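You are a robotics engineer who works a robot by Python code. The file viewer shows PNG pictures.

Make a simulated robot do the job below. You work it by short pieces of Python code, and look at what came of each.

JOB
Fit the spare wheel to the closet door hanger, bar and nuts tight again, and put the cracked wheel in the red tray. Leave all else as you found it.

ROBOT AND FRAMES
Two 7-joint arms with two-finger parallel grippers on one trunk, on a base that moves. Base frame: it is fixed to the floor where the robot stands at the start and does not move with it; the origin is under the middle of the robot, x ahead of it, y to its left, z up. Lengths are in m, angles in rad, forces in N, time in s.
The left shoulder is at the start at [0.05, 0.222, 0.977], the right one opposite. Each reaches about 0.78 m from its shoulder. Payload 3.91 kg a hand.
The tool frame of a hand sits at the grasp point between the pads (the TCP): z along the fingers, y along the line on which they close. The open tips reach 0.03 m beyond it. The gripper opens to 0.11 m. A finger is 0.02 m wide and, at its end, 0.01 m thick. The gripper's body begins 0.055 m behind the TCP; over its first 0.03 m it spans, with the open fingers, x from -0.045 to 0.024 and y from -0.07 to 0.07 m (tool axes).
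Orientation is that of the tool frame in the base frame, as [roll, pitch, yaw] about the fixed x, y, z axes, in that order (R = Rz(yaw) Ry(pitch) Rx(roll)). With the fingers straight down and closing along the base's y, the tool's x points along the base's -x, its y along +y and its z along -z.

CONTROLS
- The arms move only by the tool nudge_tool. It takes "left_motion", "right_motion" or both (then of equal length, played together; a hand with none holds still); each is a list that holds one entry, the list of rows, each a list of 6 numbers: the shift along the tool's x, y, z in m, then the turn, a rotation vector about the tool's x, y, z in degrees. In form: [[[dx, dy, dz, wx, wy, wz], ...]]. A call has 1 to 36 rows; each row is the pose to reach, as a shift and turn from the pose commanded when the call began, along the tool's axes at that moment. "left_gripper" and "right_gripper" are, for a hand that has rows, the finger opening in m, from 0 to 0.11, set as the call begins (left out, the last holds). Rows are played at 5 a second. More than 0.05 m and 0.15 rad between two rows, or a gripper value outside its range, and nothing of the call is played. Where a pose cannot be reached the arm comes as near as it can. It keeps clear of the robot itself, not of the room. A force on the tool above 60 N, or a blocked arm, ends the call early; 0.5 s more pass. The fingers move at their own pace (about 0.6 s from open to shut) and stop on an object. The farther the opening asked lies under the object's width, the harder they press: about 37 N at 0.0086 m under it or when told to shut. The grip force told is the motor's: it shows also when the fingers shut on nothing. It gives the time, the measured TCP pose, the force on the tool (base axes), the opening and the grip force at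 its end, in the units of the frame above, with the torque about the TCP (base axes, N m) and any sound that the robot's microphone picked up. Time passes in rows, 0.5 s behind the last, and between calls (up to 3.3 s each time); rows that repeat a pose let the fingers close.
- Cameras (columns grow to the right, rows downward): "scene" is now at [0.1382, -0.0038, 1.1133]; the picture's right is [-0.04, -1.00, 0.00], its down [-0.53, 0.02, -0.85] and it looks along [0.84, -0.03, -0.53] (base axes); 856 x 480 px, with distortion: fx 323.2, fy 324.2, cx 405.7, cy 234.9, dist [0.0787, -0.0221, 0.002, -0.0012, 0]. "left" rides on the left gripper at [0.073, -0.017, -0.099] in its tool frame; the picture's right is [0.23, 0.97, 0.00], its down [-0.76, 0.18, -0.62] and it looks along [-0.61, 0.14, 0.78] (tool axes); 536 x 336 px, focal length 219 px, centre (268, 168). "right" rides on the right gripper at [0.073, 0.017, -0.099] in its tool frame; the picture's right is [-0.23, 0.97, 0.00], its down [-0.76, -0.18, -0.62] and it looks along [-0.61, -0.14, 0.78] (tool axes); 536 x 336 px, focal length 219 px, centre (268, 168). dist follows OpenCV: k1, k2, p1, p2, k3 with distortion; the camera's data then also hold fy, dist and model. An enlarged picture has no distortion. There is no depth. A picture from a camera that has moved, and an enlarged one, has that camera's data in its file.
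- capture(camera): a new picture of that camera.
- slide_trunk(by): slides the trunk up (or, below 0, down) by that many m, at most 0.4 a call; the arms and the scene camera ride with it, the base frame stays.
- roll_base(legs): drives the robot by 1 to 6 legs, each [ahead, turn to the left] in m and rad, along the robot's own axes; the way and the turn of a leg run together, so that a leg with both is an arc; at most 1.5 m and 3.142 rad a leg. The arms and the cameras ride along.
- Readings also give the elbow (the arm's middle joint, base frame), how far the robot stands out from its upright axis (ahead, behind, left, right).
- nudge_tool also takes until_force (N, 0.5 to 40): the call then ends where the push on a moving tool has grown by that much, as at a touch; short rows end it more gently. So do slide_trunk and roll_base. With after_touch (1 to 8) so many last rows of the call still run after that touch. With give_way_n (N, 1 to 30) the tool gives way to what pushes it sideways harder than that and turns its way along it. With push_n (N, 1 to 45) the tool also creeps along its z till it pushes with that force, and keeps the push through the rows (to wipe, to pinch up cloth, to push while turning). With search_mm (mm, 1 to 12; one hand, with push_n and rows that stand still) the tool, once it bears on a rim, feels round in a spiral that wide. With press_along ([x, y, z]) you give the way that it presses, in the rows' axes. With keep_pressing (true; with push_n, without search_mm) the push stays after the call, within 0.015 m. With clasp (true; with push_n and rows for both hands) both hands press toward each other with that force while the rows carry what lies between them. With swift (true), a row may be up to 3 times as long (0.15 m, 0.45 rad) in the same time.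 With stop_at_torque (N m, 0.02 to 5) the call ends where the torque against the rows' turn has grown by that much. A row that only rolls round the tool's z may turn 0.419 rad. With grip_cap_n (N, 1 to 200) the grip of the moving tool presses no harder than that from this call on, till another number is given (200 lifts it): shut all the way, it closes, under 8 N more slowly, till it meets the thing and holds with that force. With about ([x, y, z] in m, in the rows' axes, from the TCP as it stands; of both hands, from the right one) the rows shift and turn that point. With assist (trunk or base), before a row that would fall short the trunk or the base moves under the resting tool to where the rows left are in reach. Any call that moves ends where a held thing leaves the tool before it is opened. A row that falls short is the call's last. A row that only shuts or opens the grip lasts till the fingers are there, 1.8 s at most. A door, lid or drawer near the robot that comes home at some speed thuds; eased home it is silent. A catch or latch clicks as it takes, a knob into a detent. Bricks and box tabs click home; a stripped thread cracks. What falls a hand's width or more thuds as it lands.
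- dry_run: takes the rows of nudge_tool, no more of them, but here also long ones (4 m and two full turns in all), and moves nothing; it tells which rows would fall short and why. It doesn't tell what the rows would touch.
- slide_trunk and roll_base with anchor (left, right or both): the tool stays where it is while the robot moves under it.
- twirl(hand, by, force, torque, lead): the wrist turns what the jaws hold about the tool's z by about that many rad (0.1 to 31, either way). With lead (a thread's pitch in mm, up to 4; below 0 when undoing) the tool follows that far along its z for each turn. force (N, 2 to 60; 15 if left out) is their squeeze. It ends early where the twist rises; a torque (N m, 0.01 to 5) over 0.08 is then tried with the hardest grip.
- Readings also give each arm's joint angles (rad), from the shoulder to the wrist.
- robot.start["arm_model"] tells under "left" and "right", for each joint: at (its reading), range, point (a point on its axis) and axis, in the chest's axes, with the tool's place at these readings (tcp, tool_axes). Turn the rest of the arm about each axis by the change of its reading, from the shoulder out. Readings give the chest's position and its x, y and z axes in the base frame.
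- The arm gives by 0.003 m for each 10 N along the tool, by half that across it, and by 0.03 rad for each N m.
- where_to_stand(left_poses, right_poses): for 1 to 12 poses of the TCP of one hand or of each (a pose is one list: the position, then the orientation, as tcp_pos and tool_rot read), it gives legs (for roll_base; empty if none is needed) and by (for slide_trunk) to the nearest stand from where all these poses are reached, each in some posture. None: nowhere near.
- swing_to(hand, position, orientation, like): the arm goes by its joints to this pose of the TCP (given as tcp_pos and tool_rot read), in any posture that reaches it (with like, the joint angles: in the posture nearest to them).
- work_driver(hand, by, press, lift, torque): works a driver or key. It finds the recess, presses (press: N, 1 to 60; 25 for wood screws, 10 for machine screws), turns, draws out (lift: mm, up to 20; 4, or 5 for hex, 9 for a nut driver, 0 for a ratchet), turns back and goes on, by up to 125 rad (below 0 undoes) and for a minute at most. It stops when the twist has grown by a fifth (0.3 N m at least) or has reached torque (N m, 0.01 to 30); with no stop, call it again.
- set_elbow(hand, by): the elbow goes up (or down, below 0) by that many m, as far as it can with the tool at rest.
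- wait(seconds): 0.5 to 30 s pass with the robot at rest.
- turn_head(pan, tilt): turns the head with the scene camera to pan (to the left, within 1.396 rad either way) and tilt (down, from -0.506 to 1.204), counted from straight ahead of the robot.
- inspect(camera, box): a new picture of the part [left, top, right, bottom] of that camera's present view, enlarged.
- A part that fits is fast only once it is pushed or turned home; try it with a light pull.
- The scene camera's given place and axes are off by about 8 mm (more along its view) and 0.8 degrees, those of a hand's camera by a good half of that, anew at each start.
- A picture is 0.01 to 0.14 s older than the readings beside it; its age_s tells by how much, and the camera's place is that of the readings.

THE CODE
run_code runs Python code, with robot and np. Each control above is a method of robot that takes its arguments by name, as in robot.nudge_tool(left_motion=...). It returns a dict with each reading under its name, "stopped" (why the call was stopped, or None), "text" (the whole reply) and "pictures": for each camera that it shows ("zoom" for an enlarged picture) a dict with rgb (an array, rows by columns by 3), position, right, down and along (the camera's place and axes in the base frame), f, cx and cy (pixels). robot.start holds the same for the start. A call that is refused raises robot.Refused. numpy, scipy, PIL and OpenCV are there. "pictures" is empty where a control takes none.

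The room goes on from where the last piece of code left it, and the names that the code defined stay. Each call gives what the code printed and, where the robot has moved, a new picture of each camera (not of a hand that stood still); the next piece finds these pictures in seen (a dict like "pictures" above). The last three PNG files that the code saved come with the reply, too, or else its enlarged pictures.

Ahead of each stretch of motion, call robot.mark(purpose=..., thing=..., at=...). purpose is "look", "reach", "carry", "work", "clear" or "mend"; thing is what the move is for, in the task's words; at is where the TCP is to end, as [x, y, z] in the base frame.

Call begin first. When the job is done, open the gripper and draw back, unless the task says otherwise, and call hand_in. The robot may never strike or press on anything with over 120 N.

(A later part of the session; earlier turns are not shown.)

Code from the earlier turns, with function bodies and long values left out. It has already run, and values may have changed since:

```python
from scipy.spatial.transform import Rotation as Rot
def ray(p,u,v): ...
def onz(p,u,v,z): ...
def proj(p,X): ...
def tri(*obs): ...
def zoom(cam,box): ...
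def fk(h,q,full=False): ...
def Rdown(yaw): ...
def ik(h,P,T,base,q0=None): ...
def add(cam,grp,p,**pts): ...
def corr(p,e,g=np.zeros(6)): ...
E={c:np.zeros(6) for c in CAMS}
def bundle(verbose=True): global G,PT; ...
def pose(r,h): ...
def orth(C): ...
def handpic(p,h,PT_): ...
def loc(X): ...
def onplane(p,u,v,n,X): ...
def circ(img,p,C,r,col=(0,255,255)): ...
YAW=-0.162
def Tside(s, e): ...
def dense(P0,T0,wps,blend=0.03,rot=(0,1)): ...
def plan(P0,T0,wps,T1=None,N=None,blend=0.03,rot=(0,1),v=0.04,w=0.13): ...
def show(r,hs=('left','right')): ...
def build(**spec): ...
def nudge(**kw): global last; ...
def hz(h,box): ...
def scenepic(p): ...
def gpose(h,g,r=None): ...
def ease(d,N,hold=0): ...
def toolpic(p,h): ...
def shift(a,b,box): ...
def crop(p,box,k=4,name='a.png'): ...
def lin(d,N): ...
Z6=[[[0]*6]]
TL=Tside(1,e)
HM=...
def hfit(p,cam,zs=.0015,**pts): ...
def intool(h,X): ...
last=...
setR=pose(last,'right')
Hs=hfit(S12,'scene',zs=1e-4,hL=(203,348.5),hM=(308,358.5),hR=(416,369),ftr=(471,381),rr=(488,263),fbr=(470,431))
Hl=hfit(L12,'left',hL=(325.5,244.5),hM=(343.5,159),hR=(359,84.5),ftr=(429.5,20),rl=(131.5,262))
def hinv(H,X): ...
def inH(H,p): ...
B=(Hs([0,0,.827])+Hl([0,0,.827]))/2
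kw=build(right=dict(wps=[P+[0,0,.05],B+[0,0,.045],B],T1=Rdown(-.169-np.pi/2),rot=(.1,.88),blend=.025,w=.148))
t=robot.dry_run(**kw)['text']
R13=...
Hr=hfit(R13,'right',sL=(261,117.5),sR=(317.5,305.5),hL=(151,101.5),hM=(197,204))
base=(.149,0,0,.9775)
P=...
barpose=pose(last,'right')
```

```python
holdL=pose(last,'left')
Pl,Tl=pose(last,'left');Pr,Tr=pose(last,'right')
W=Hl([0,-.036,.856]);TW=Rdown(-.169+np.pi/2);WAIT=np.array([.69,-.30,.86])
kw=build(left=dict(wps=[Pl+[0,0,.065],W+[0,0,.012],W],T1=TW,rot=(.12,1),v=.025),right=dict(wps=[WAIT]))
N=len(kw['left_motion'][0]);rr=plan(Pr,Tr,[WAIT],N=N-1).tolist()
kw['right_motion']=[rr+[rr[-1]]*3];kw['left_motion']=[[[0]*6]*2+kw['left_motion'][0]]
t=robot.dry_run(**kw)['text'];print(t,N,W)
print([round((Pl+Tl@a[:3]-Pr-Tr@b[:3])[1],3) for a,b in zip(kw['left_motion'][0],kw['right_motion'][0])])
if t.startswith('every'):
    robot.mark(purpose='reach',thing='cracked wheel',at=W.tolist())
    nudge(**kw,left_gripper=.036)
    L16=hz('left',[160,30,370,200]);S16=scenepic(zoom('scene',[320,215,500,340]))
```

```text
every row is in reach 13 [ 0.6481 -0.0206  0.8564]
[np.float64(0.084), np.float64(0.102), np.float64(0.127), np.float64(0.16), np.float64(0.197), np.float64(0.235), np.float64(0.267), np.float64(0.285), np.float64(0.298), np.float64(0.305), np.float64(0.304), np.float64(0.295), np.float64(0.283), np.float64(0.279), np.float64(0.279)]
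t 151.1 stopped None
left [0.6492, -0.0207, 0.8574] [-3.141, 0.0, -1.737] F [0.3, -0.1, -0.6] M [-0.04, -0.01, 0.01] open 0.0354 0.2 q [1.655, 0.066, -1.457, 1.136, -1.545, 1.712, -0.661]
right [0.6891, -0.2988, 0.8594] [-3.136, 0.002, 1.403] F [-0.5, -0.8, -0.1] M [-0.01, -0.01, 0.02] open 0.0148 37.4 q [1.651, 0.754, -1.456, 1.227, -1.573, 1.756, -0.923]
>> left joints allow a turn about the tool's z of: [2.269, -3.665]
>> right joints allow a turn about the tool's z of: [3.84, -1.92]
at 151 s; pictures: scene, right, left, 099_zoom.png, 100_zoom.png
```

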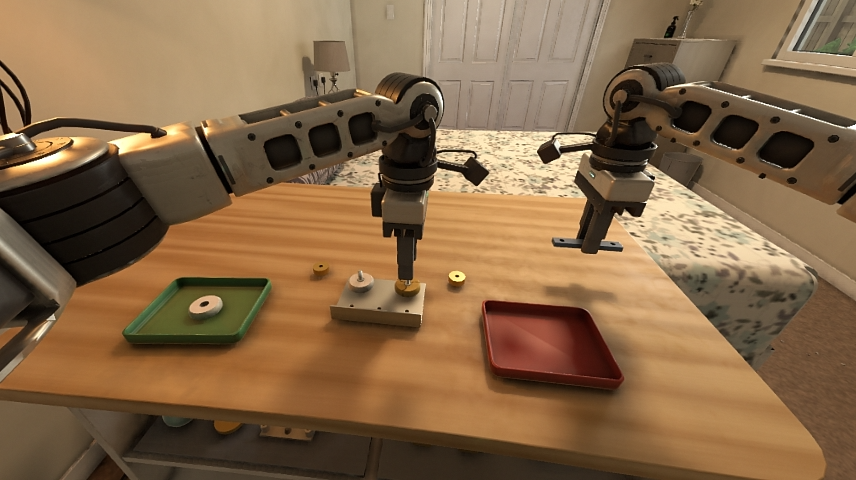

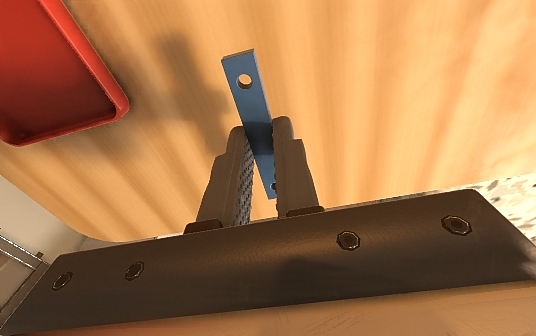

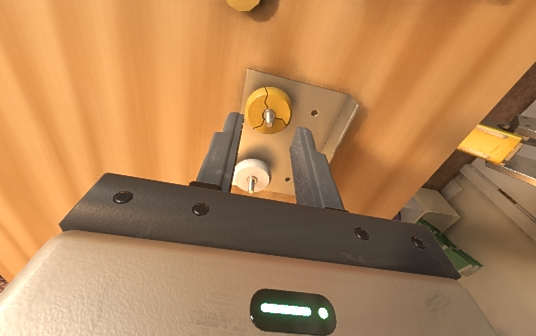

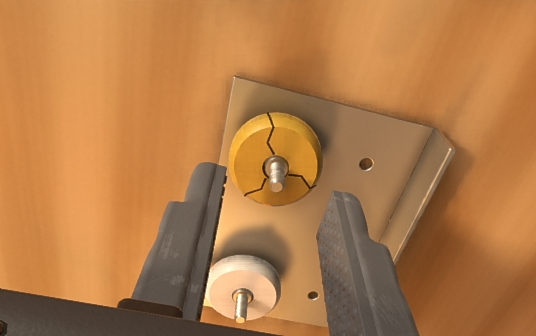

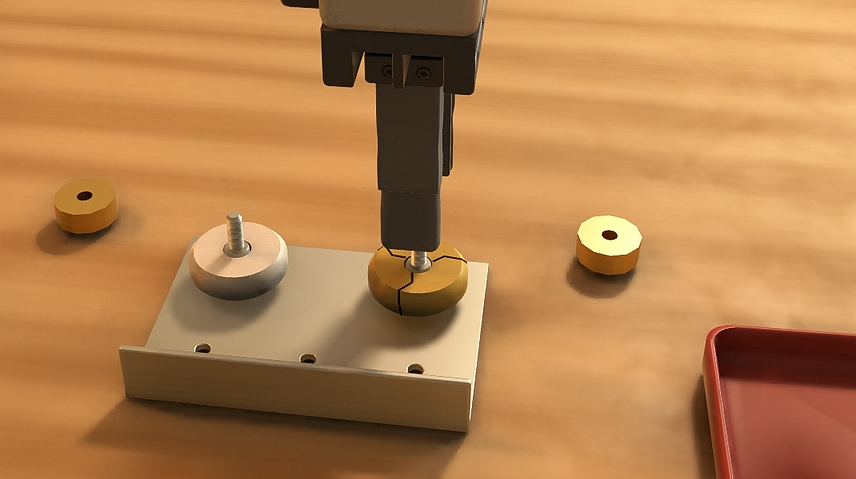

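```python
Hl=hfit(L16,'left',sR=(276.5,187),sL=(240.5,320),hR=(366.5,164),hL=(313,296),rr=(234,76.5),ftr=(455,149))
d=intool('left',Hl([0,-.036,.8175]));print(d)
nudge(left_motion=ease(d,6),left_gripper=.054)
L17=hz('left',[160,30,370,200])
print({k:proj(corr(L17,E['left']),Hl(k)).round(1) for k in('sR','sL','hR','rr','ftr')})
```

```text
left hanger [ 0.6545  0.0144  0.0008 -0.1689] res 1.0
[0.0005 0.0007 0.0391]
t 152.6 stopped None
left [0.6461, -0.02, 0.8172] [3.14, 0.001, -1.737] F [0.2, 0.5, 0.4] M [0.01, -0.03, 0.03] open 0.0545 0.0 q [1.588, 0.08, -1.494, 1.171, -1.585, 1.648, -0.646]
right [0.6892, -0.2987, 0.8593] [-3.136, 0.002, 1.403] F [1.5, 1.2, 0.3] M [0.01, -0.02, 0.01] open 0.0148 37.0 q [1.649, 0.754, -1.456, 1.227, -1.573, 1.756, -0.923]
>> left joints allow a turn about the tool's z of: [2.269, -3.665]
{'sR': array([266.2, 245.8]), 'sL': array([226.4, 387.8]), 'hR': array([375.5, 207.9]), 'rr': array([213.8, 108.2]), 'ftr': array([489. , 199.1])}
at 153 s; pictures: scene, left, 103_zoom.png
```

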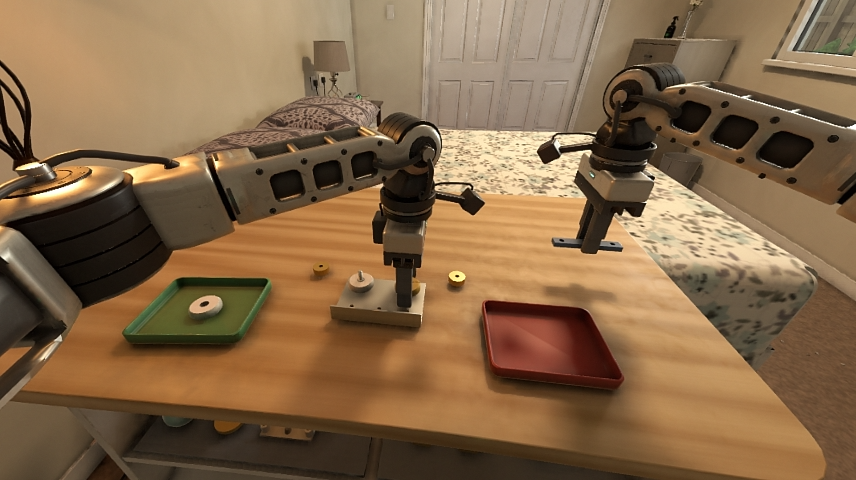

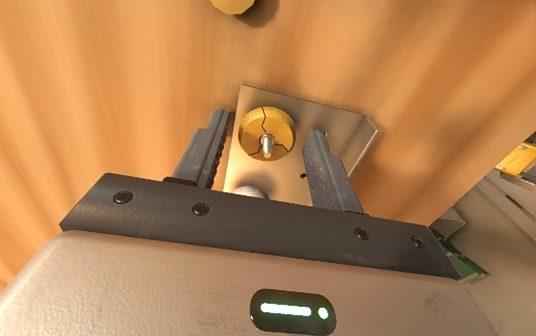

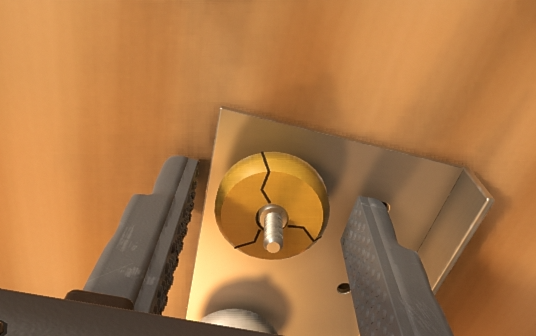

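```python
Hl=hfit(L17,'left',sR=(273.5,247),hM=(344,288.5),rr=(220,107),ftr=(495,199))
d=intool('left',Hl([0,-.036,.793]));print(d)
nudge(left_motion=[[[0,float(d[1]),0,0,0,0]]*5],left_gripper=0.0,grip_cap_n=15)
wheelpose=pose(last,'left');L18=hz('left',[200,80,340,200])
robot.mark(purpose='carry',thing='cracked wheel',at=(wheelpose[0]+[0,0,.02]).tolist())
nudge(left_motion=lin([0,0,-.02],5),until_force=8)
L19=hz('left',[200,80,340,200]);S19=scenepic(zoom('scene',[320,215,500,340]))
```

```text
left hanger [ 0.6526  0.0142  0.0009 -0.1715] res 1.2
[ 0.0012 -0.0006  0.0233]
t 154.6 stopped None
left [0.647, -0.0201, 0.8174] [3.14, 0.001, -1.737] F [0.7, 0.5, 0.2] M [-0.01, 0.0, 0.0] open 0.0381 14.4 q [1.588, 0.075, -1.496, 1.162, -1.585, 1.648, -0.649]
right [0.6892, -0.2987, 0.8593] [-3.136, 0.002, 1.403] F [-0.5, 0.6, -0.4] M [0.0, 0.04, -0.04] open 0.0148 36.7 q [1.649, 0.754, -1.454, 1.227, -1.573, 1.756, -0.923]
>> left_mean force: [-0.03, 0.01, 0.2]
>> right_mean force: [-0.15, 0.06, -0.14]
>> left joints allow a turn about the tool's z of: [2.269, -3.665]
t 156.1 stopped None
left [0.6467, -0.0222, 0.837] [3.14, 0.001, -1.737] F [-1.2, 1.4, -0.7] M [-0.01, 0.0, 0.0] open 0.0381 14.2 q [1.623, 0.066, -1.477, 1.147, -1.564, 1.681, -0.654]
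right [0.6892, -0.2987, 0.8593] [-3.136, 0.002, 1.403] F [0.5, 0.2, -1.0] M [0.01, 0.01, 0.0] open 0.0148 36.6 q [1.649, 0.754, -1.454, 1.227, -1.573, 1.756, -0.923]
>> left joints allow a turn about the tool's z of: [2.269, -3.665]
at 156 s; pictures: scene, left, 106_zoom.png, 108_zoom.png, 109_zoom.png
```

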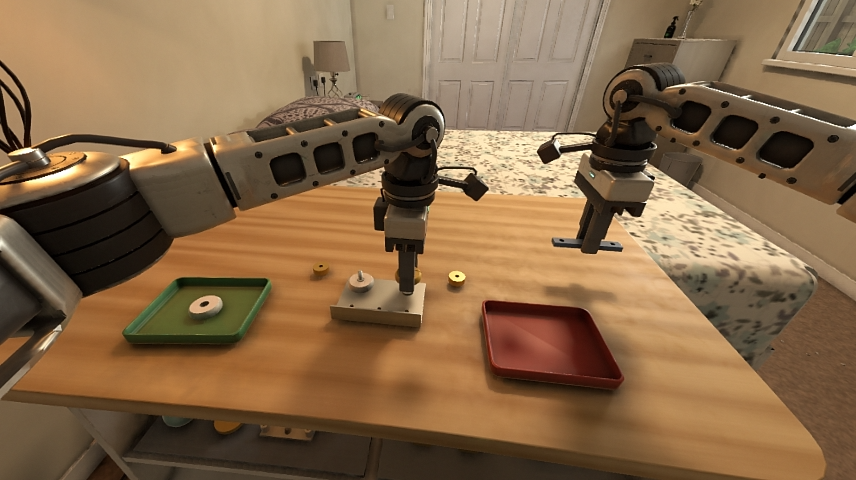

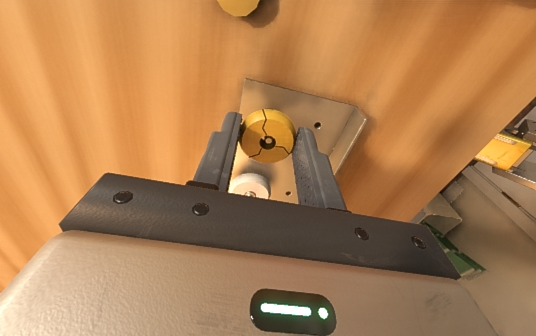

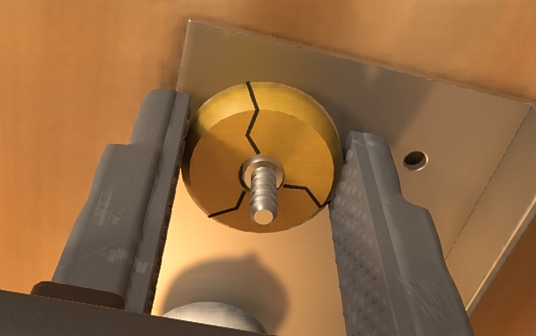

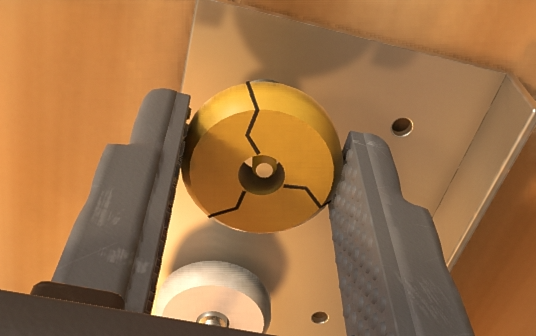

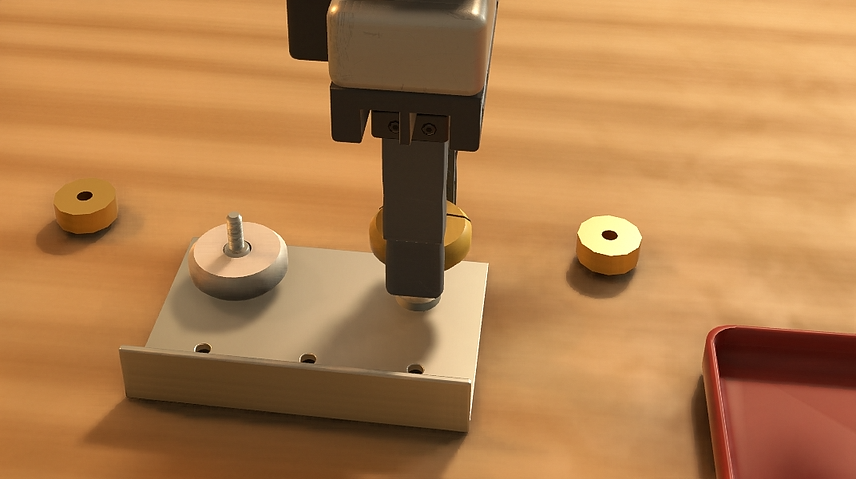

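```python
P,T=pose(last,'left');D=np.array([.552,-.172,.823])
kw=build(left=dict(wps=[P+[0,0,.034],D+[0,0,.045],D],blend=.018,v=.032))
t=robot.dry_run(**kw)['text'];print(t)
if t.startswith('every'):
    robot.mark(purpose='carry',thing='cracked wheel',at=[D[0],D[1],.815])
    nudge(**kw)
    if not last['stopped']: nudge(left_motion=lin([0,0,.016],8),until_force=2.5)
    L20=hz('left',[200,80,340,200]);S20=scenepic(zoom('scene',[470,290,635,395]))
```

```text
every row is in reach
t 158.8 stopped None
left [0.5539, -0.1699, 0.8236] [3.14, 0.0, -1.737] F [0.3, 0.5, -0.5] M [0.0, 0.0, 0.04] open 0.0381 14.1 q [1.625, -0.333, -1.506, 1.023, -1.55, 1.637, -0.379]
right [0.6892, -0.2986, 0.8593] [-3.136, 0.002, 1.403] F [-0.3, -0.2, 0.1] M [0.01, 0.0, -0.02] open 0.0148 37.3 q [1.649, 0.754, -1.454, 1.227, -1.573, 1.756, -0.923]
>> left joints allow a turn about the tool's z of: [2.618, -3.316]
t 160.7 stopped stopped in row 7 (left hand): the force on the tool changed by as much as was asked; the commanded pose now lies on the row's line, as far along as the tool got
left [0.5525, -0.1702, 0.8132] [3.14, 0.001, -1.737] F [0.9, -0.1, 0.2] M [-0.01, -0.03, -0.02] open 0.0381 14.6 q [1.607, -0.328, -1.52, 1.033, -1.56, 1.621, -0.374]
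right [0.6892, -0.2987, 0.8593] [-3.136, 0.002, 1.403] F [-1.2, 0.7, -0.9] M [0.0, 0.04, 0.0] open 0.0148 36.7 q [1.649, 0.754, -1.454, 1.227, -1.573, 1.756, -0.923]
>> left joints allow a turn about the tool's z of: [2.618, -3.316]
>> stopped in row 7 (left hand): the force on the tool changed by as much as was asked; the commanded pose now lies on the row's line, as far along as the tool got
at 161 s; pictures: scene, left, 114_zoom.png, 115_zoom.png
```

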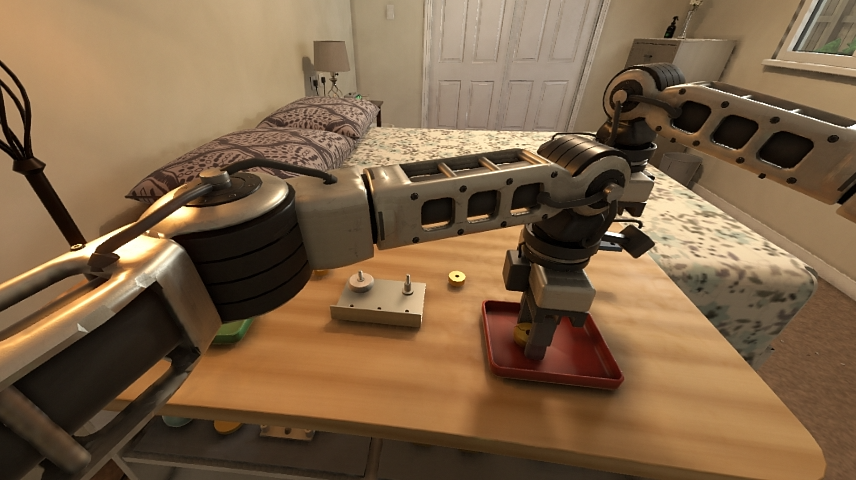

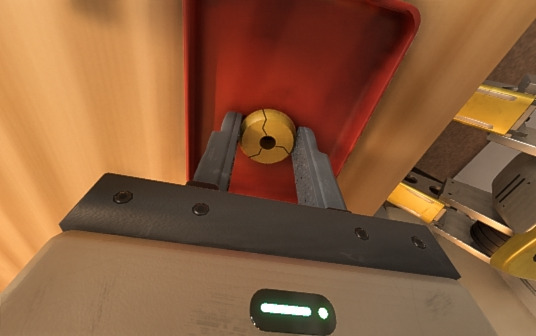

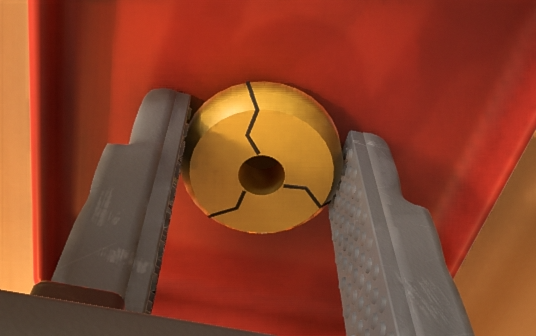

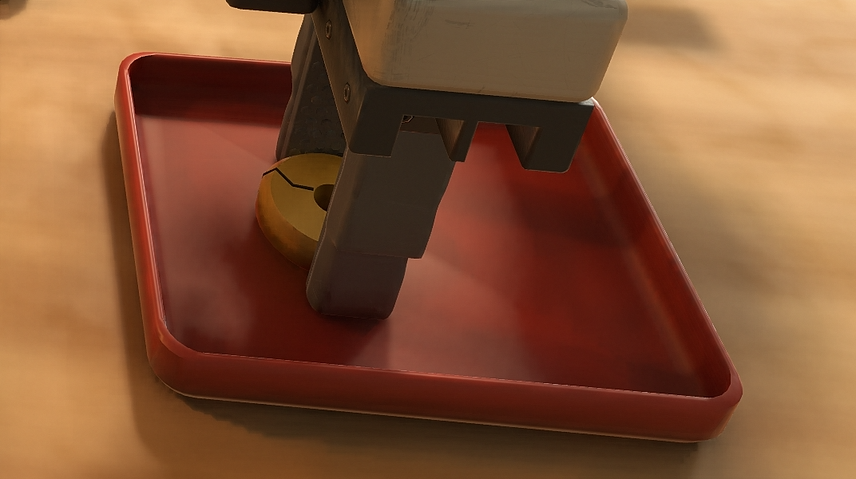

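```python
robot.mark(purpose='clear',thing='cracked wheel',at=last['left_tcp_pos'])
nudge(left_motion=Z6,left_gripper=.053)
P,T=pose(last,'left');SP=np.array([.6218,.2583,.834])
kw=build(left=dict(wps=[P+[0,0,.06],SP+[0,0,.04],SP],T1=TW,blend=.03,v=.046))
robot.mark(purpose='reach',thing='spare wheel',at=[SP[0],SP[1],.815])
nudge(**kw)
L21=hz('left',[200,80,340,200]);S21=scenepic(zoom('scene',[120,268,280,352]));S21h=scenepic(zoom('scene',[310,252,450,332]))
```

```text
t 161.2 stopped None
left [0.5525, -0.1702, 0.8132] [3.14, 0.001, -1.737] F [0.3, 0.2, 0.0] M [0.04, 0.02, 0.01] open 0.0529 0.1 q [1.607, -0.328, -1.52, 1.033, -1.56, 1.621, -0.374]
right [0.6892, -0.2987, 0.8594] [-3.136, 0.002, 1.403] F [-0.1, -0.3, -0.4] M [0.01, -0.04, -0.01] open 0.0148 37.0 q [1.649, 0.754, -1.454, 1.227, -1.573, 1.756, -0.923]
>> left_mean force: [0.07, 0.3, 0.28]
>> right_mean force: [-0.01, 0.14, -0.01]
>> left joints allow a turn about the tool's z of: [2.618, -3.316]
t 165.0 stopped None
left [0.6229, 0.2579, 0.8352] [3.14, 0.001, -1.737] F [-0.1, 0.5, 0.4] M [0.03, 0.0, -0.02] open 0.0529 0.0 q [1.559, 0.881, -1.403, 1.644, -1.567, 1.73, -0.974]
right [0.6892, -0.2987, 0.8594] [-3.136, 0.002, 1.403] F [1.6, -0.3, -0.1] M [0.04, -0.01, 0.02] open 0.0148 36.7 q [1.649, 0.754, -1.456, 1.227, -1.573, 1.756, -0.923]
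>> left joints allow a turn about the tool's z of: [1.92, -3.84]
at 165 s; pictures: scene, left, 119_zoom.png, 120_zoom.png, 121_zoom.png
```

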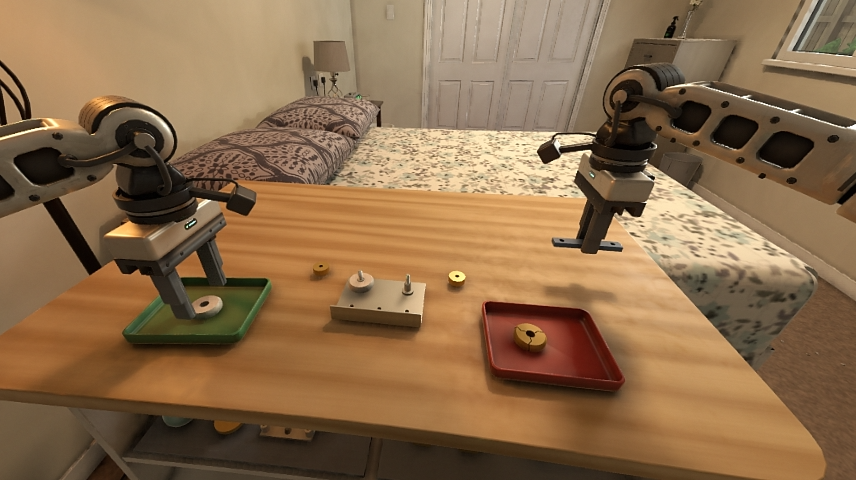

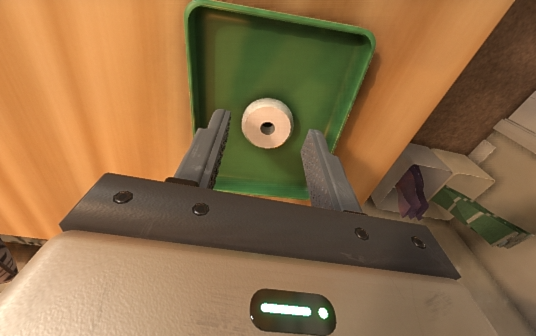

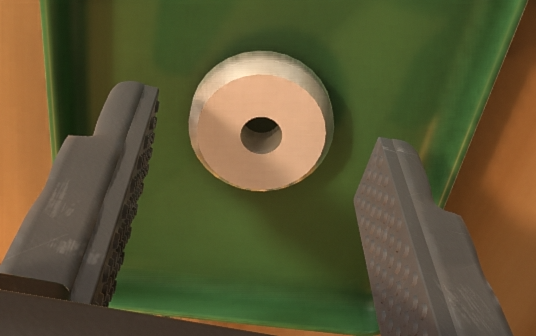

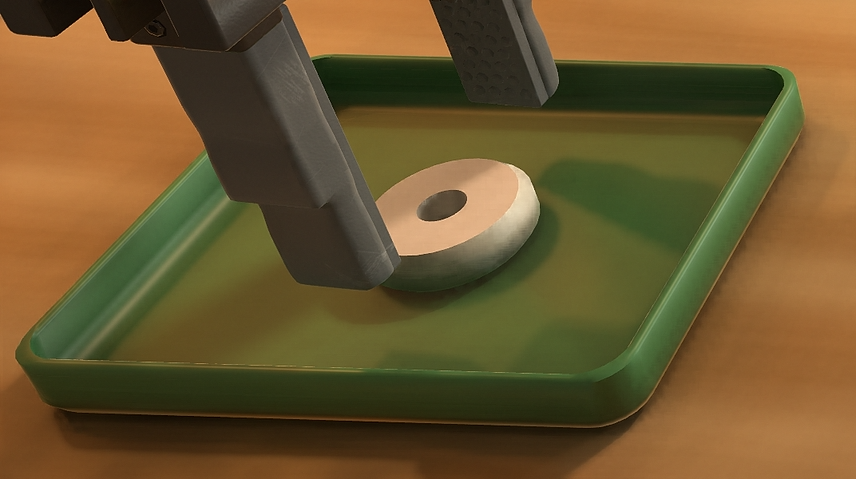

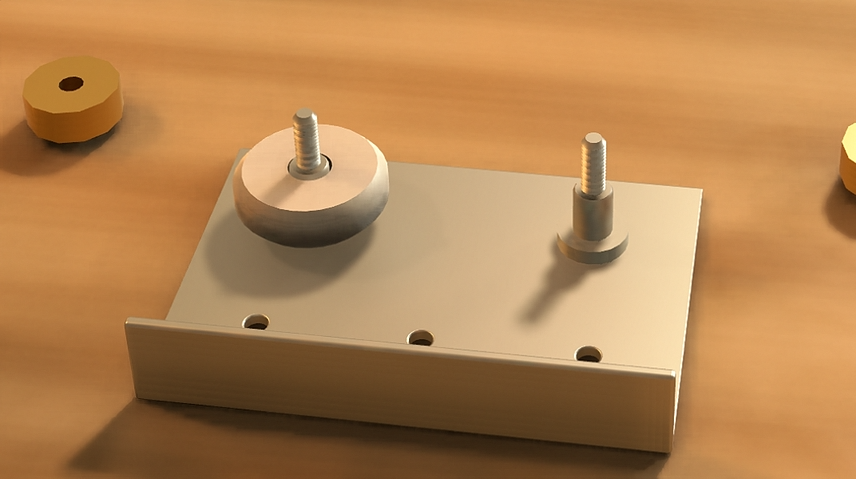

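```python
tp=toolpic(L19,'left');print(onz(tp,262,174.5,.0175),np.linalg.norm(onz(tp,190,172,.0175)-onz(tp,333,172,.0175)),np.linalg.norm(onz(tp,239,174,.0175)-onz(tp,285,174,.0175)))
tp=toolpic(L21,'left')
for zz_ in(.037,.0385,.040): print(onz(tp,261.5,135.5,zz_),np.linalg.norm(onz(tp,196,133,zz_)-onz(tp,326.5,133,zz_)))
X,res=tri((corr(S21,E['scene'],G['s1']),442,205),(corr(L21,E['left']),261.5,135.5));print(X,res,intool('left',X))
```

```text
[-0.     -0.      0.0175] 0.033528369178878914 0.010810885935248033
[-0.0003 -0.0002  0.037 ] 0.03386780833138377
[-0.0011 -0.      0.0385] 0.03422325531992186
[-0.0019  0.0002  0.04  ] 0.03457870230845997
[0.623  0.2597 0.7951] [0.0001835217100828999, 0.00018352171008283787] [-0.0018  0.0001  0.0401]
at 165 s; pictures: none, as the robot has not moved
```

```python
nudge(left_motion=ease([-.0011,0,.0195],4),left_gripper=.048)
nudge(left_motion=Z6,left_gripper=0.0,grip_cap_n=25)
L22=hz('left',[200,80,340,200])
if .034<last['left_opening']<.041:
    P,T=pose(last,'left');A=np.array([.647,-.0208,.852])
    robot.mark(purpose='carry',thing='spare wheel',at=[A[0],A[1],.819])
    nudge(**build(left=dict(wps=[P+[0,0,.06],A+[0,0,.022],A],T1=TW,blend=.03,v=.04)))
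    L23=hz('left',[200,80,340,200]);S23=scenepic(zoom('scene',[320,215,500,340]))
```

```text
t 166.0 stopped None
left [0.6244, 0.2589, 0.8164] [3.14, -0.001, -1.743] F [-0.2, 0.0, -0.3] M [0.02, -0.02, 0.0] open 0.049 0.1 q [1.524, 0.888, -1.415, 1.648, -1.593, 1.689, -0.986]
right [0.6892, -0.2987, 0.8593] [-3.136, 0.002, 1.403] F [0.3, -0.6, -0.7] M [-0.01, 0.0, 0.01] open 0.0148 37.2 q [1.649, 0.754, -1.454, 1.227, -1.573, 1.756, -0.923]
>> left joints allow a turn about the tool's z of: [1.92, -3.84]
t 166.9 stopped None
left [0.6245, 0.2589, 0.8163] [-3.139, 0.001, -1.742] F [0.2, 0.2, -0.2] M [0.01, 0.0, 0.01] open 0.0379 21.5 q [1.522, 0.887, -1.415, 1.648, -1.593, 1.689, -0.986]
right [0.6892, -0.2987, 0.8594] [-3.136, 0.002, 1.403] F [-0.8, -1.3, -0.1] M [0.0, 0.0, -0.03] open 0.0148 36.5 q [1.649, 0.754, -1.454, 1.227, -1.573, 1.756, -0.923]
>> left_mean force: [0.16, 0.15, -0.05]
>> right_mean force: [0.03, -0.13, -0.29]
>> left joints allow a turn about the tool's z of: [1.92, -3.84]
t 170.0 stopped None
left [0.6453, -0.0213, 0.8511] [-3.139, 0.001, -1.742] F [0.0, 0.2, -1.0] M [0.0, 0.01, 0.01] open 0.0379 21.4 q [1.632, 0.068, -1.447, 1.157, -1.567, 1.712, -0.649]
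right [0.6892, -0.2986, 0.8594] [-3.136, 0.002, 1.403] F [0.2, 0.2, 0.1] M [0.0, 0.02, 0.02] open 0.0148 37.2 q [1.649, 0.754, -1.456, 1.229, -1.573, 1.754, -0.923]
>> left joints allow a turn about the tool's z of: [2.269, -3.665]
at 170 s; pictures: scene, left, 125_zoom.png, 127_zoom.png, 128_zoom.png
```

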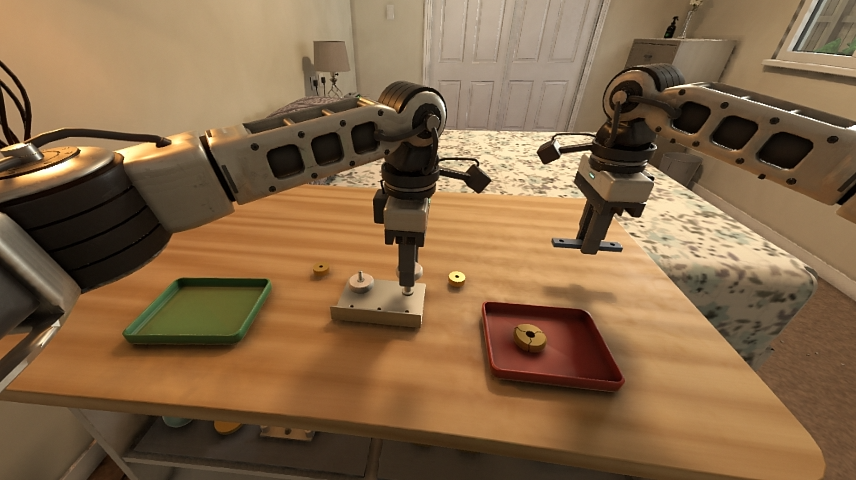

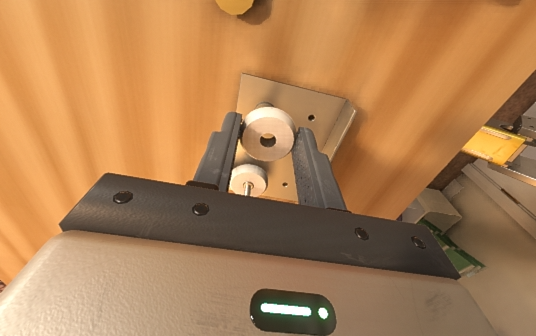

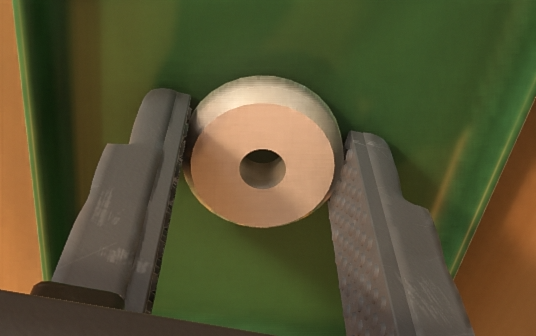

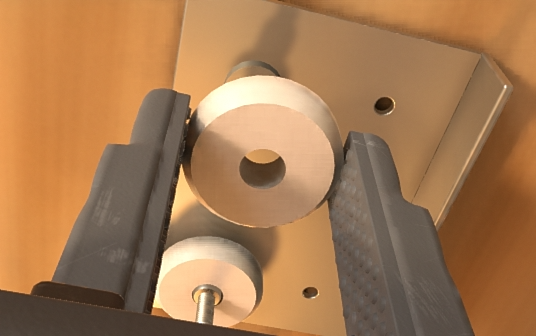

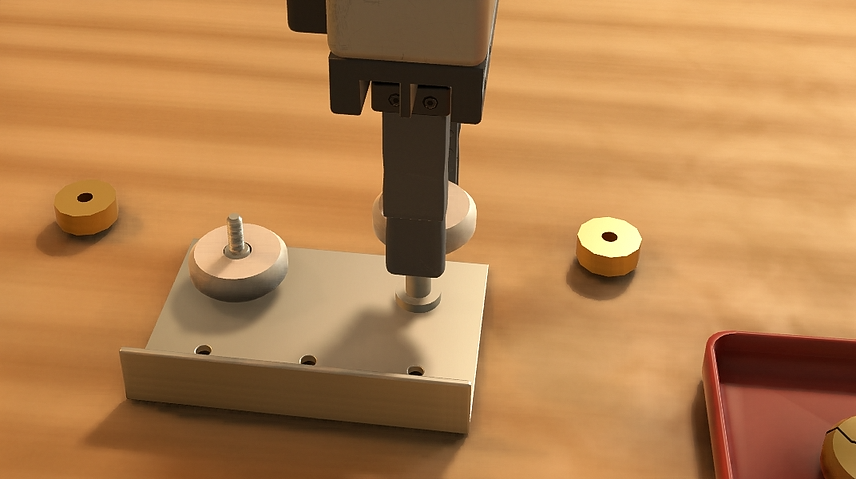

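```python
def scene_t(p,H,u,v,n=0):  # point on the hanger's plane n=const
    a=inH(H,corr(p,E['scene'],G['s1']));return onplane(a,u,v,np.array([1.,0,0]),np.array([n,0,0]))
Hs=hfit(S23,'scene',zs=1e-4,hL=(203.5,350.5),hM=(308.5,360),hR=(416,371),ftr=(471,383),rr=(488.5,265),sL=(234.5,218))
print('wheel in hanger frame',scene_t(S23,Hs,425,218))
Hl=hfit(L23,'left',hR=(384.5,105.5),hM=(311,293),ftr=(513,87))
print('stud in tool',intool('left',Hl('sR')),intool('left',Hl([0,-.036,.799])),'hole',[onz(toolpic(L23,'left'),263,168.5,z) for z in(.019,.020)])
# same fit on the picture with the old wheel seated, as a reference
H_=hfit(L19,'left',hR=(402.5,126.5),hM=(319.5,318),sR=(263.5,169.5));q=inH(H_,corr(L19,E['left']))
print(q['position'],inH(Hl,corr(L23,E['left']))['position'])
```

```text
scene hanger [ 0.6523  0.0151 -0.     -0.1734] res 0.6
wheel in hanger frame [ 0.     -0.0382  0.822 ]
left hanger [ 0.6658  0.0059  0.0432 -0.0735] res 37.0
stud in tool [ 0.0055 -0.0191 -0.0066] [ 0.0055 -0.0191  0.0089] hole [array([0.0007, 0.    , 0.019 ]), array([0.0001, 0.0001, 0.02  ])]
left hanger [ 0.6647 -0.0095  0.0374 -0.4251] res 45.3
[ 0.0249 -0.0869  0.9054] [-0.0088 -0.1048  0.9137]
at 170 s; pictures: none, as the robot has not moved
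```

```python
Hl=hfit(L23,'left',hR=(384.5,105.5),hL=(311,293),ftr=(513,87))
print('stud in tool',intool('left',Hl('sR')),intool('left',Hl([0,-.036,.799])))
H_=hfit(L19,'left',hR=(402.5,126.5),hL=(319.5,318),sR=(263.5,169.5));q=inH(H_,corr(L19,E['left']))
print(q['position'],inH(Hl,corr(L23,E['left']))['position'])
```

```text
left hanger [ 0.6541  0.0157  0.0007 -0.1701] res 0.5
stud in tool [-0.002  -0.0023  0.0359] [-0.0019 -0.0023  0.0514]
left hanger [ 0.6524  0.0142  0.001  -0.1722] res 0.7
[ 0.0186 -0.1116  0.9418] [ 0.0146 -0.1129  0.9563]
at 170 s; pictures: none, as the robot has not moved
```

```python
rows=[[-.0014,-.0014,.0005,0,0,0],[-.0023,-.0023,.002,0,0,0]]+[[-.0023,-.0023,z,0,0,0] for z in np.arange(.005,.0385,.003)]
nudge(left_motion=[rows],until_force=5)
L24=hz('left',[200,80,340,200]);S24=scenepic(zoom('scene',[320,215,500,340]))
```

```text
t 172.7 stopped stopped in row 11 (left hand): the force on the tool changed by as much as was asked; the commanded pose now lies on the row's line, as far along as the tool got
left [0.6493, -0.0175, 0.8312] [-3.141, 0.001, -1.742] F [1.3, 1.3, 1.1] M [0.01, 0.0, 0.0] open 0.0379 21.7 q [1.6, 0.073, -1.466, 1.154, -1.588, 1.681, -0.661]
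right [0.6891, -0.2987, 0.8593] [-3.136, 0.002, 1.403] F [0.2, 0.3, -0.9] M [0.01, -0.03, 0.04] open 0.0148 36.9 q [1.649, 0.754, -1.456, 1.229, -1.573, 1.754, -0.923]
>> left joints allow a turn about the tool's z of: [2.269, -3.665]
>> stopped in row 11 (left hand): the force on the tool changed by as much as was asked; the commanded pose now lies on the row's line, as far along as the tool got
at 173 s; pictures: scene, left, 131_zoom.png, 132_zoom.png
```

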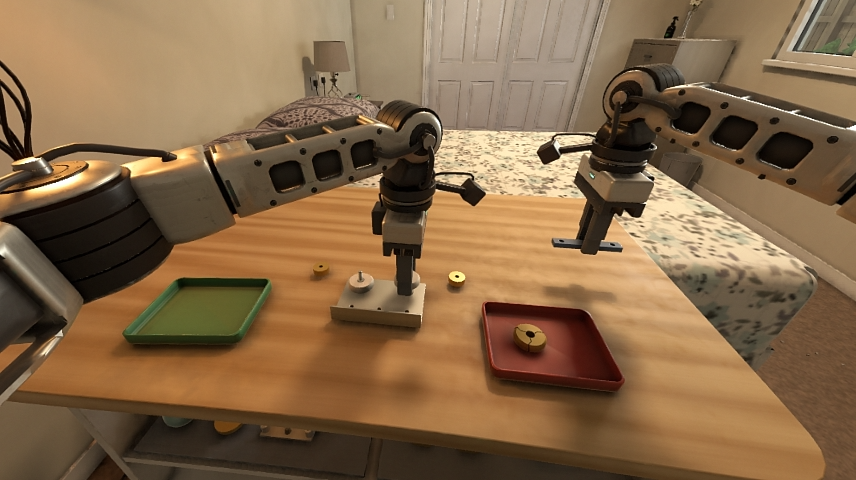

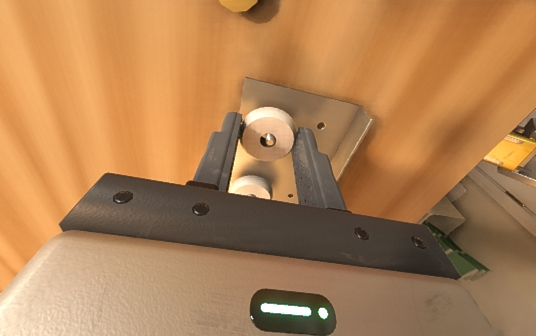

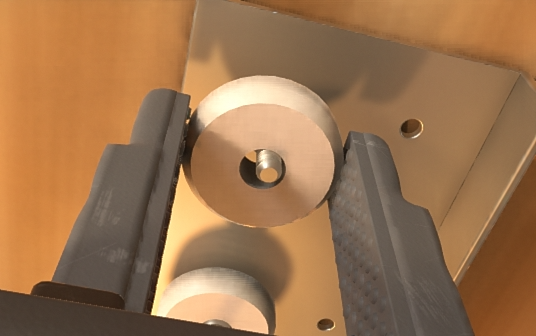

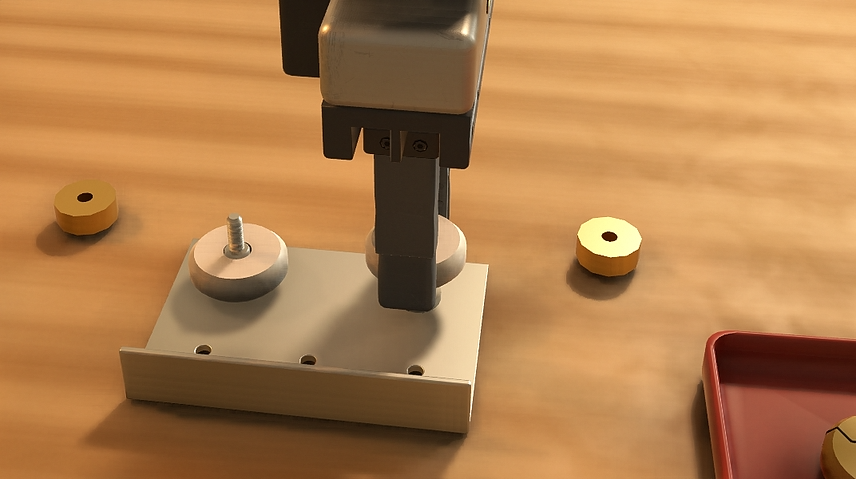

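```python
Hl=hfit(L24,'left',hR=(412,128.5),hL=(326,325),sR=(268.5,175))
print('stud in tool',intool('left',Hl('sR')),intool('left',Hl([0,-.036,.799])))
print('wheel in hanger frame',scene_t(S24,Hs,416,250))
print(fk('left',last['left_joint angles'])[0]+[.1486,0,.9775],fk('left',[1.632, 0.068, -1.447, 1.157, -1.567, 1.712, -0.649])[0]+[.1486,0,.9775])
```

```text
left hanger [ 0.654   0.0167  0.0009 -0.1699] res 0.9
stud in tool [0.0015 0.0012 0.0158] [0.0015 0.0012 0.0313]
wheel in hanger frame [ 0.     -0.0348  0.8061]
[ 0.649  -0.0191  0.8295] [ 0.6453 -0.0214  0.849 ]
at 173 s; pictures: none, as the robot has not moved
```

```python
robot.mark(purpose='carry',thing='spare wheel',at=[.648,-.019,.819])
rows=[[.0012,.0011,0,0,0,0]]+[[.0012,.0011,z,0,0,0] for z in [.0005,.002,.004,.0065,.009,.0115,.014,.016,.018]]
nudge(left_motion=[rows],until_force=6)
L25=hz('left',[200,80,340,200]);S25=scenepic(zoom('scene',[320,215,500,340]))
```

```text
t 175.2 stopped stopped in row 10 (left hand): the force on the tool changed by as much as was asked; the commanded pose now lies on the row's line, as far along as the tool got
left [0.6489, -0.0195, 0.8184] [-3.14, 0.001, -1.744] F [0.2, -0.5, 1.0] M [0.02, 0.03, 0.02] open 0.0379 21.2 q [1.58, 0.079, -1.478, 1.171, -1.6, 1.66, -0.653]
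right [0.6891, -0.2987, 0.8593] [-3.136, 0.002, 1.403] F [0.0, -0.2, 0.5] M [-0.04, 0.0, -0.03] open 0.0148 36.8 q [1.649, 0.754, -1.456, 1.229, -1.573, 1.754, -0.923]
>> left joints allow a turn about the tool's z of: [2.269, -3.665]
>> stopped in row 10 (left hand): the force on the tool changed by as much as was asked; the commanded pose now lies on the row's line, as far along as the tool got
at 175 s; pictures: scene, left, 135_zoom.png, 136_zoom.png
```

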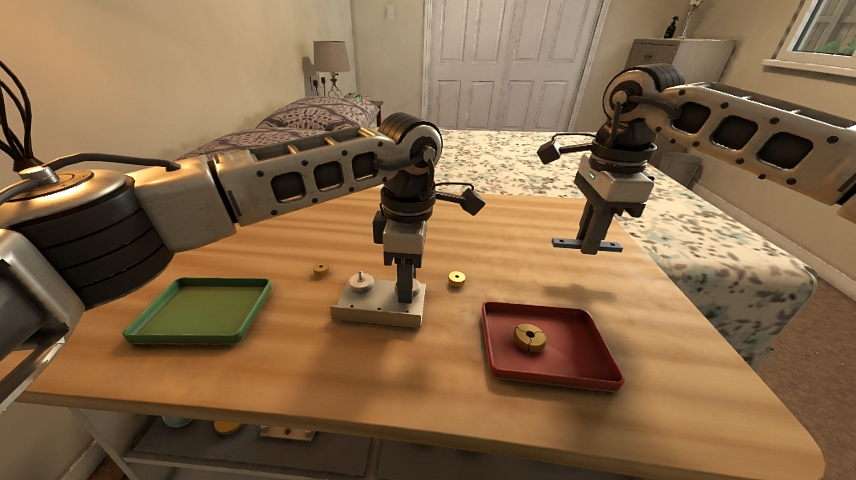

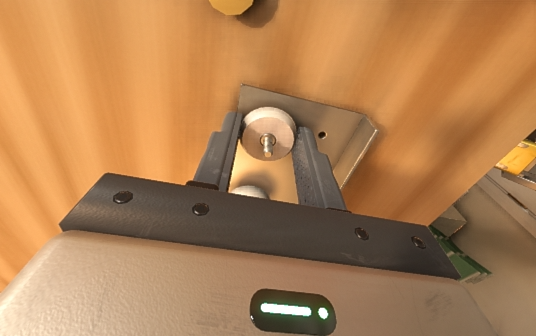

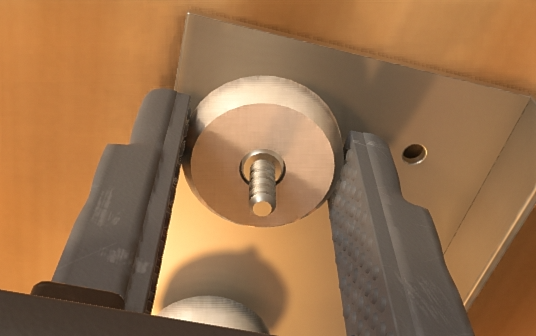

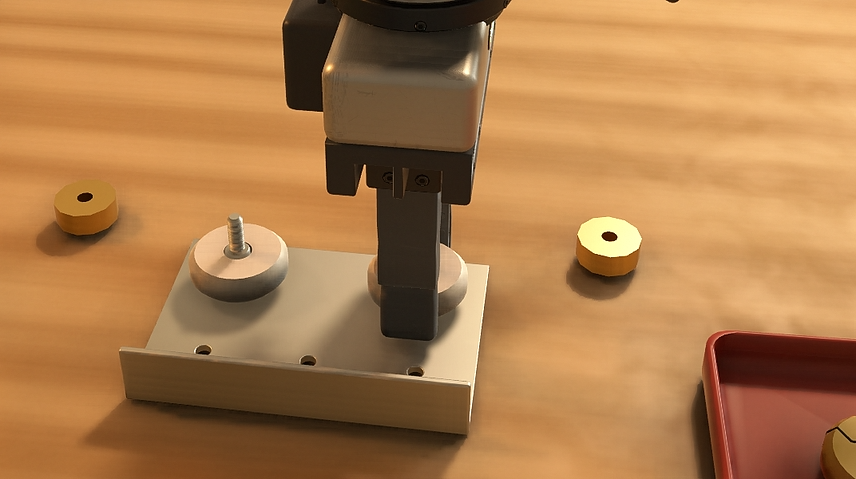

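```python
Hs=hfit(S25,'scene',zs=1e-4,hL=(203.5,350.5),hM=(308.5,360.5),hR=(416,371.5),ftr=(470.5,384.5),rr=(489,265.5),sL=(235,218))
Hl=hfit(L25,'left',hR=(414.5,154),sR=(262,209),rr=(188,12))
robot.mark(purpose='clear',thing='spare wheel',at=last['left_tcp_pos'])
nudge(left_motion=Z6,left_gripper=.047,grip_cap_n=200)
HY=-.174
def Rz(a): return Rot.from_euler('z',a).as_matrix()
TL2=Rz(HY-YAW)@TL;PLs=Hl([-.0629,.044,.7945])-TL2[:,2]*.03;PLs[2]=.8115
B=np.array([.6535,.0152,.848]);print(PLs)
Pl,Tl=pose(last,'left');Pr,Tr=pose(last,'right')
ll=plan(Pl,Tl,[Pl+[0,0,.05],PLs+[0,0,.058],PLs],T1=TL2,rot=(.2,.92),blend=.022,v=.028,w=.145).tolist()
rr=plan(Pr,Tr,[B+[0,0,.018],B],T1=Rdown(HY-np.pi/2),blend=.02,v=.04).tolist()
N=len(ll)+1;kw=dict(left_motion=[ll+[ll[-1]]],right_motion=[[[0]*6]*(N-len(rr))+rr])
print([round(float((Pl+Tl@a[:3]-Pr-Tr@b[:3])[1]),3) for a,b in zip(kw['left_motion'][0],kw['right_motion'][0])])
print([round(float(np.linalg.norm(a[3:]))) for a in ll])
print([(Pl+Tl@a[:3]+Tl@Rot.from_rotvec(np.radians(a[3:])).apply([0,0,.03])).round(3)[1:].tolist() for a in ll])
print(robot.dry_run(**kw)['text'])
```

```text
scene hanger [ 0.652   0.0149 -0.     -0.178 ] res 0.5
left hanger [ 0.6554  0.0147  0.0018 -0.1776] res 1.3
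t 175.8 stopped None
left [0.6489, -0.0195, 0.8184] [-3.141, 0.001, -1.744] F [0.3, 1.4, 0.1] M [-0.01, -0.01, -0.04] open 0.047 0.0 q [1.58, 0.079, -1.478, 1.171, -1.6, 1.66, -0.653]
right [0.6892, -0.2987, 0.8594] [-3.136, 0.002, 1.403] F [0.3, -0.3, 1.0] M [-0.01, -0.01, 0.01] open 0.0148 37.6 q [1.649, 0.754, -1.456, 1.229, -1.573, 1.754, -0.923]
>> left_mean force: [0.14, 0.12, 0.11]
>> right_mean force: [-0.14, -0.08, -0.36]
>> left joints allow a turn about the tool's z of: [2.269, -3.665]
[0.6056 0.0936 0.8115]
[0.279, 0.279, 0.274, 0.261, 0.254, 0.244, 0.232, 0.216, 0.198, 0.173, 0.139, 0.11, 0.086, 0.078, 0.078]
[0, 0, 0, 0, 7, 15, 23, 32, 40, 47, 53, 56, 56, 56]
[[-0.019, 0.791], [-0.019, 0.8], [-0.019, 0.813], [-0.016, 0.83], [-0.004, 0.839], [0.012, 0.84], [0.029, 0.841], [0.046, 0.844], [0.063, 0.845], [0.072, 0.833], [0.07, 0.819], [0.069, 0.806], [0.069, 0.798], [0.069, 0.795]]
every row is in reach
at 176 s; pictures: scene, left
```

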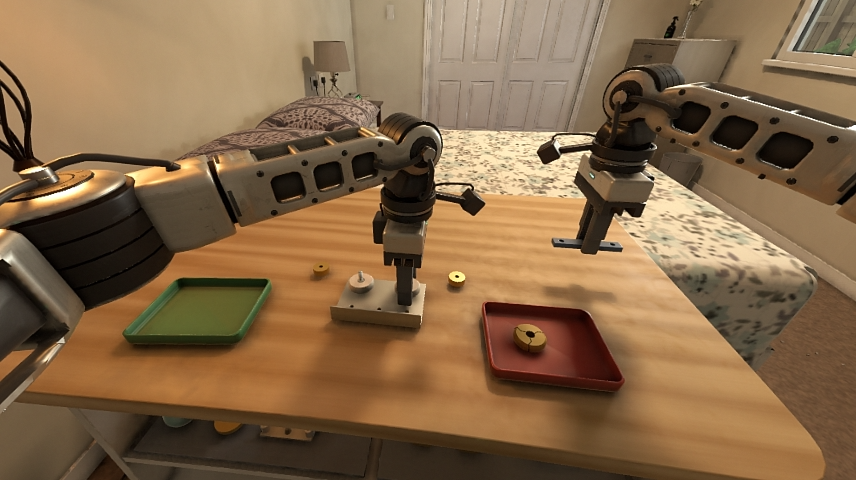

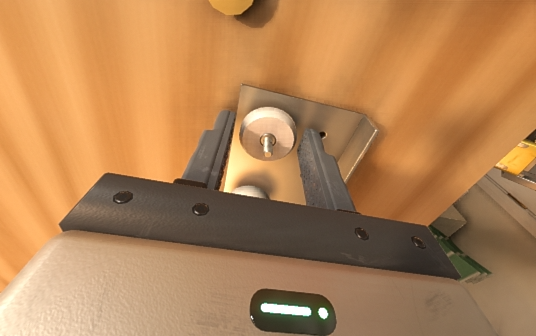

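```python
HY=-.177;TL2=Rz(HY-YAW)@TL;PLs=np.array([.6042,.0934,.8115])
ll=plan(Pl,Tl,[Pl+[0,0,.05],PLs+[0,0,.058],PLs],T1=TL2,rot=(.2,.92),blend=.022,v=.028,w=.145).tolist()
rr=plan(Pr,Tr,[B+[0,0,.018],B],T1=Rdown(HY-np.pi/2),blend=.02,v=.04).tolist()
N=len(ll)+2;kw=dict(left_motion=[ll+[ll[-1]]*2],right_motion=[[[0]*6]*(N-len(rr))+rr])
robot.mark(purpose='carry',thing='bar',at=[B[0],B[1],.828])
nudge(**kw)
R26=hz('right',[110,20,390,210]);S26=scenepic(zoom('scene',[320,215,500,340]));L26=hz('left',[105,0,305,175])
```

```text
t 179.3 stopped None
left [0.6001, 0.0936, 0.8113] [-3.141, -0.973, -1.74] F [0.4, -0.1, -0.2] M [-0.02, 0.02, 0.02] open 0.047 0.1 q [1.037, 0.777, -1.005, 1.62, -1.093, 1.25, -1.103]
right [0.6527, 0.0126, 0.8502] [3.14, -0.003, 1.391] F [-0.2, 0.5, -0.4] M [0.0, -0.01, 0.04] open 0.0148 37.1 q [1.637, 0.08, -1.457, 1.134, -1.562, 1.702, -0.333]
>> left joints allow a turn about the tool's z of: [1.92, -4.887]
>> right joints allow a turn about the tool's z of: [3.316, -2.618]
at 179 s; pictures: scene, right, left, 142_zoom.png, 143_zoom.png, 144_zoom.png
```

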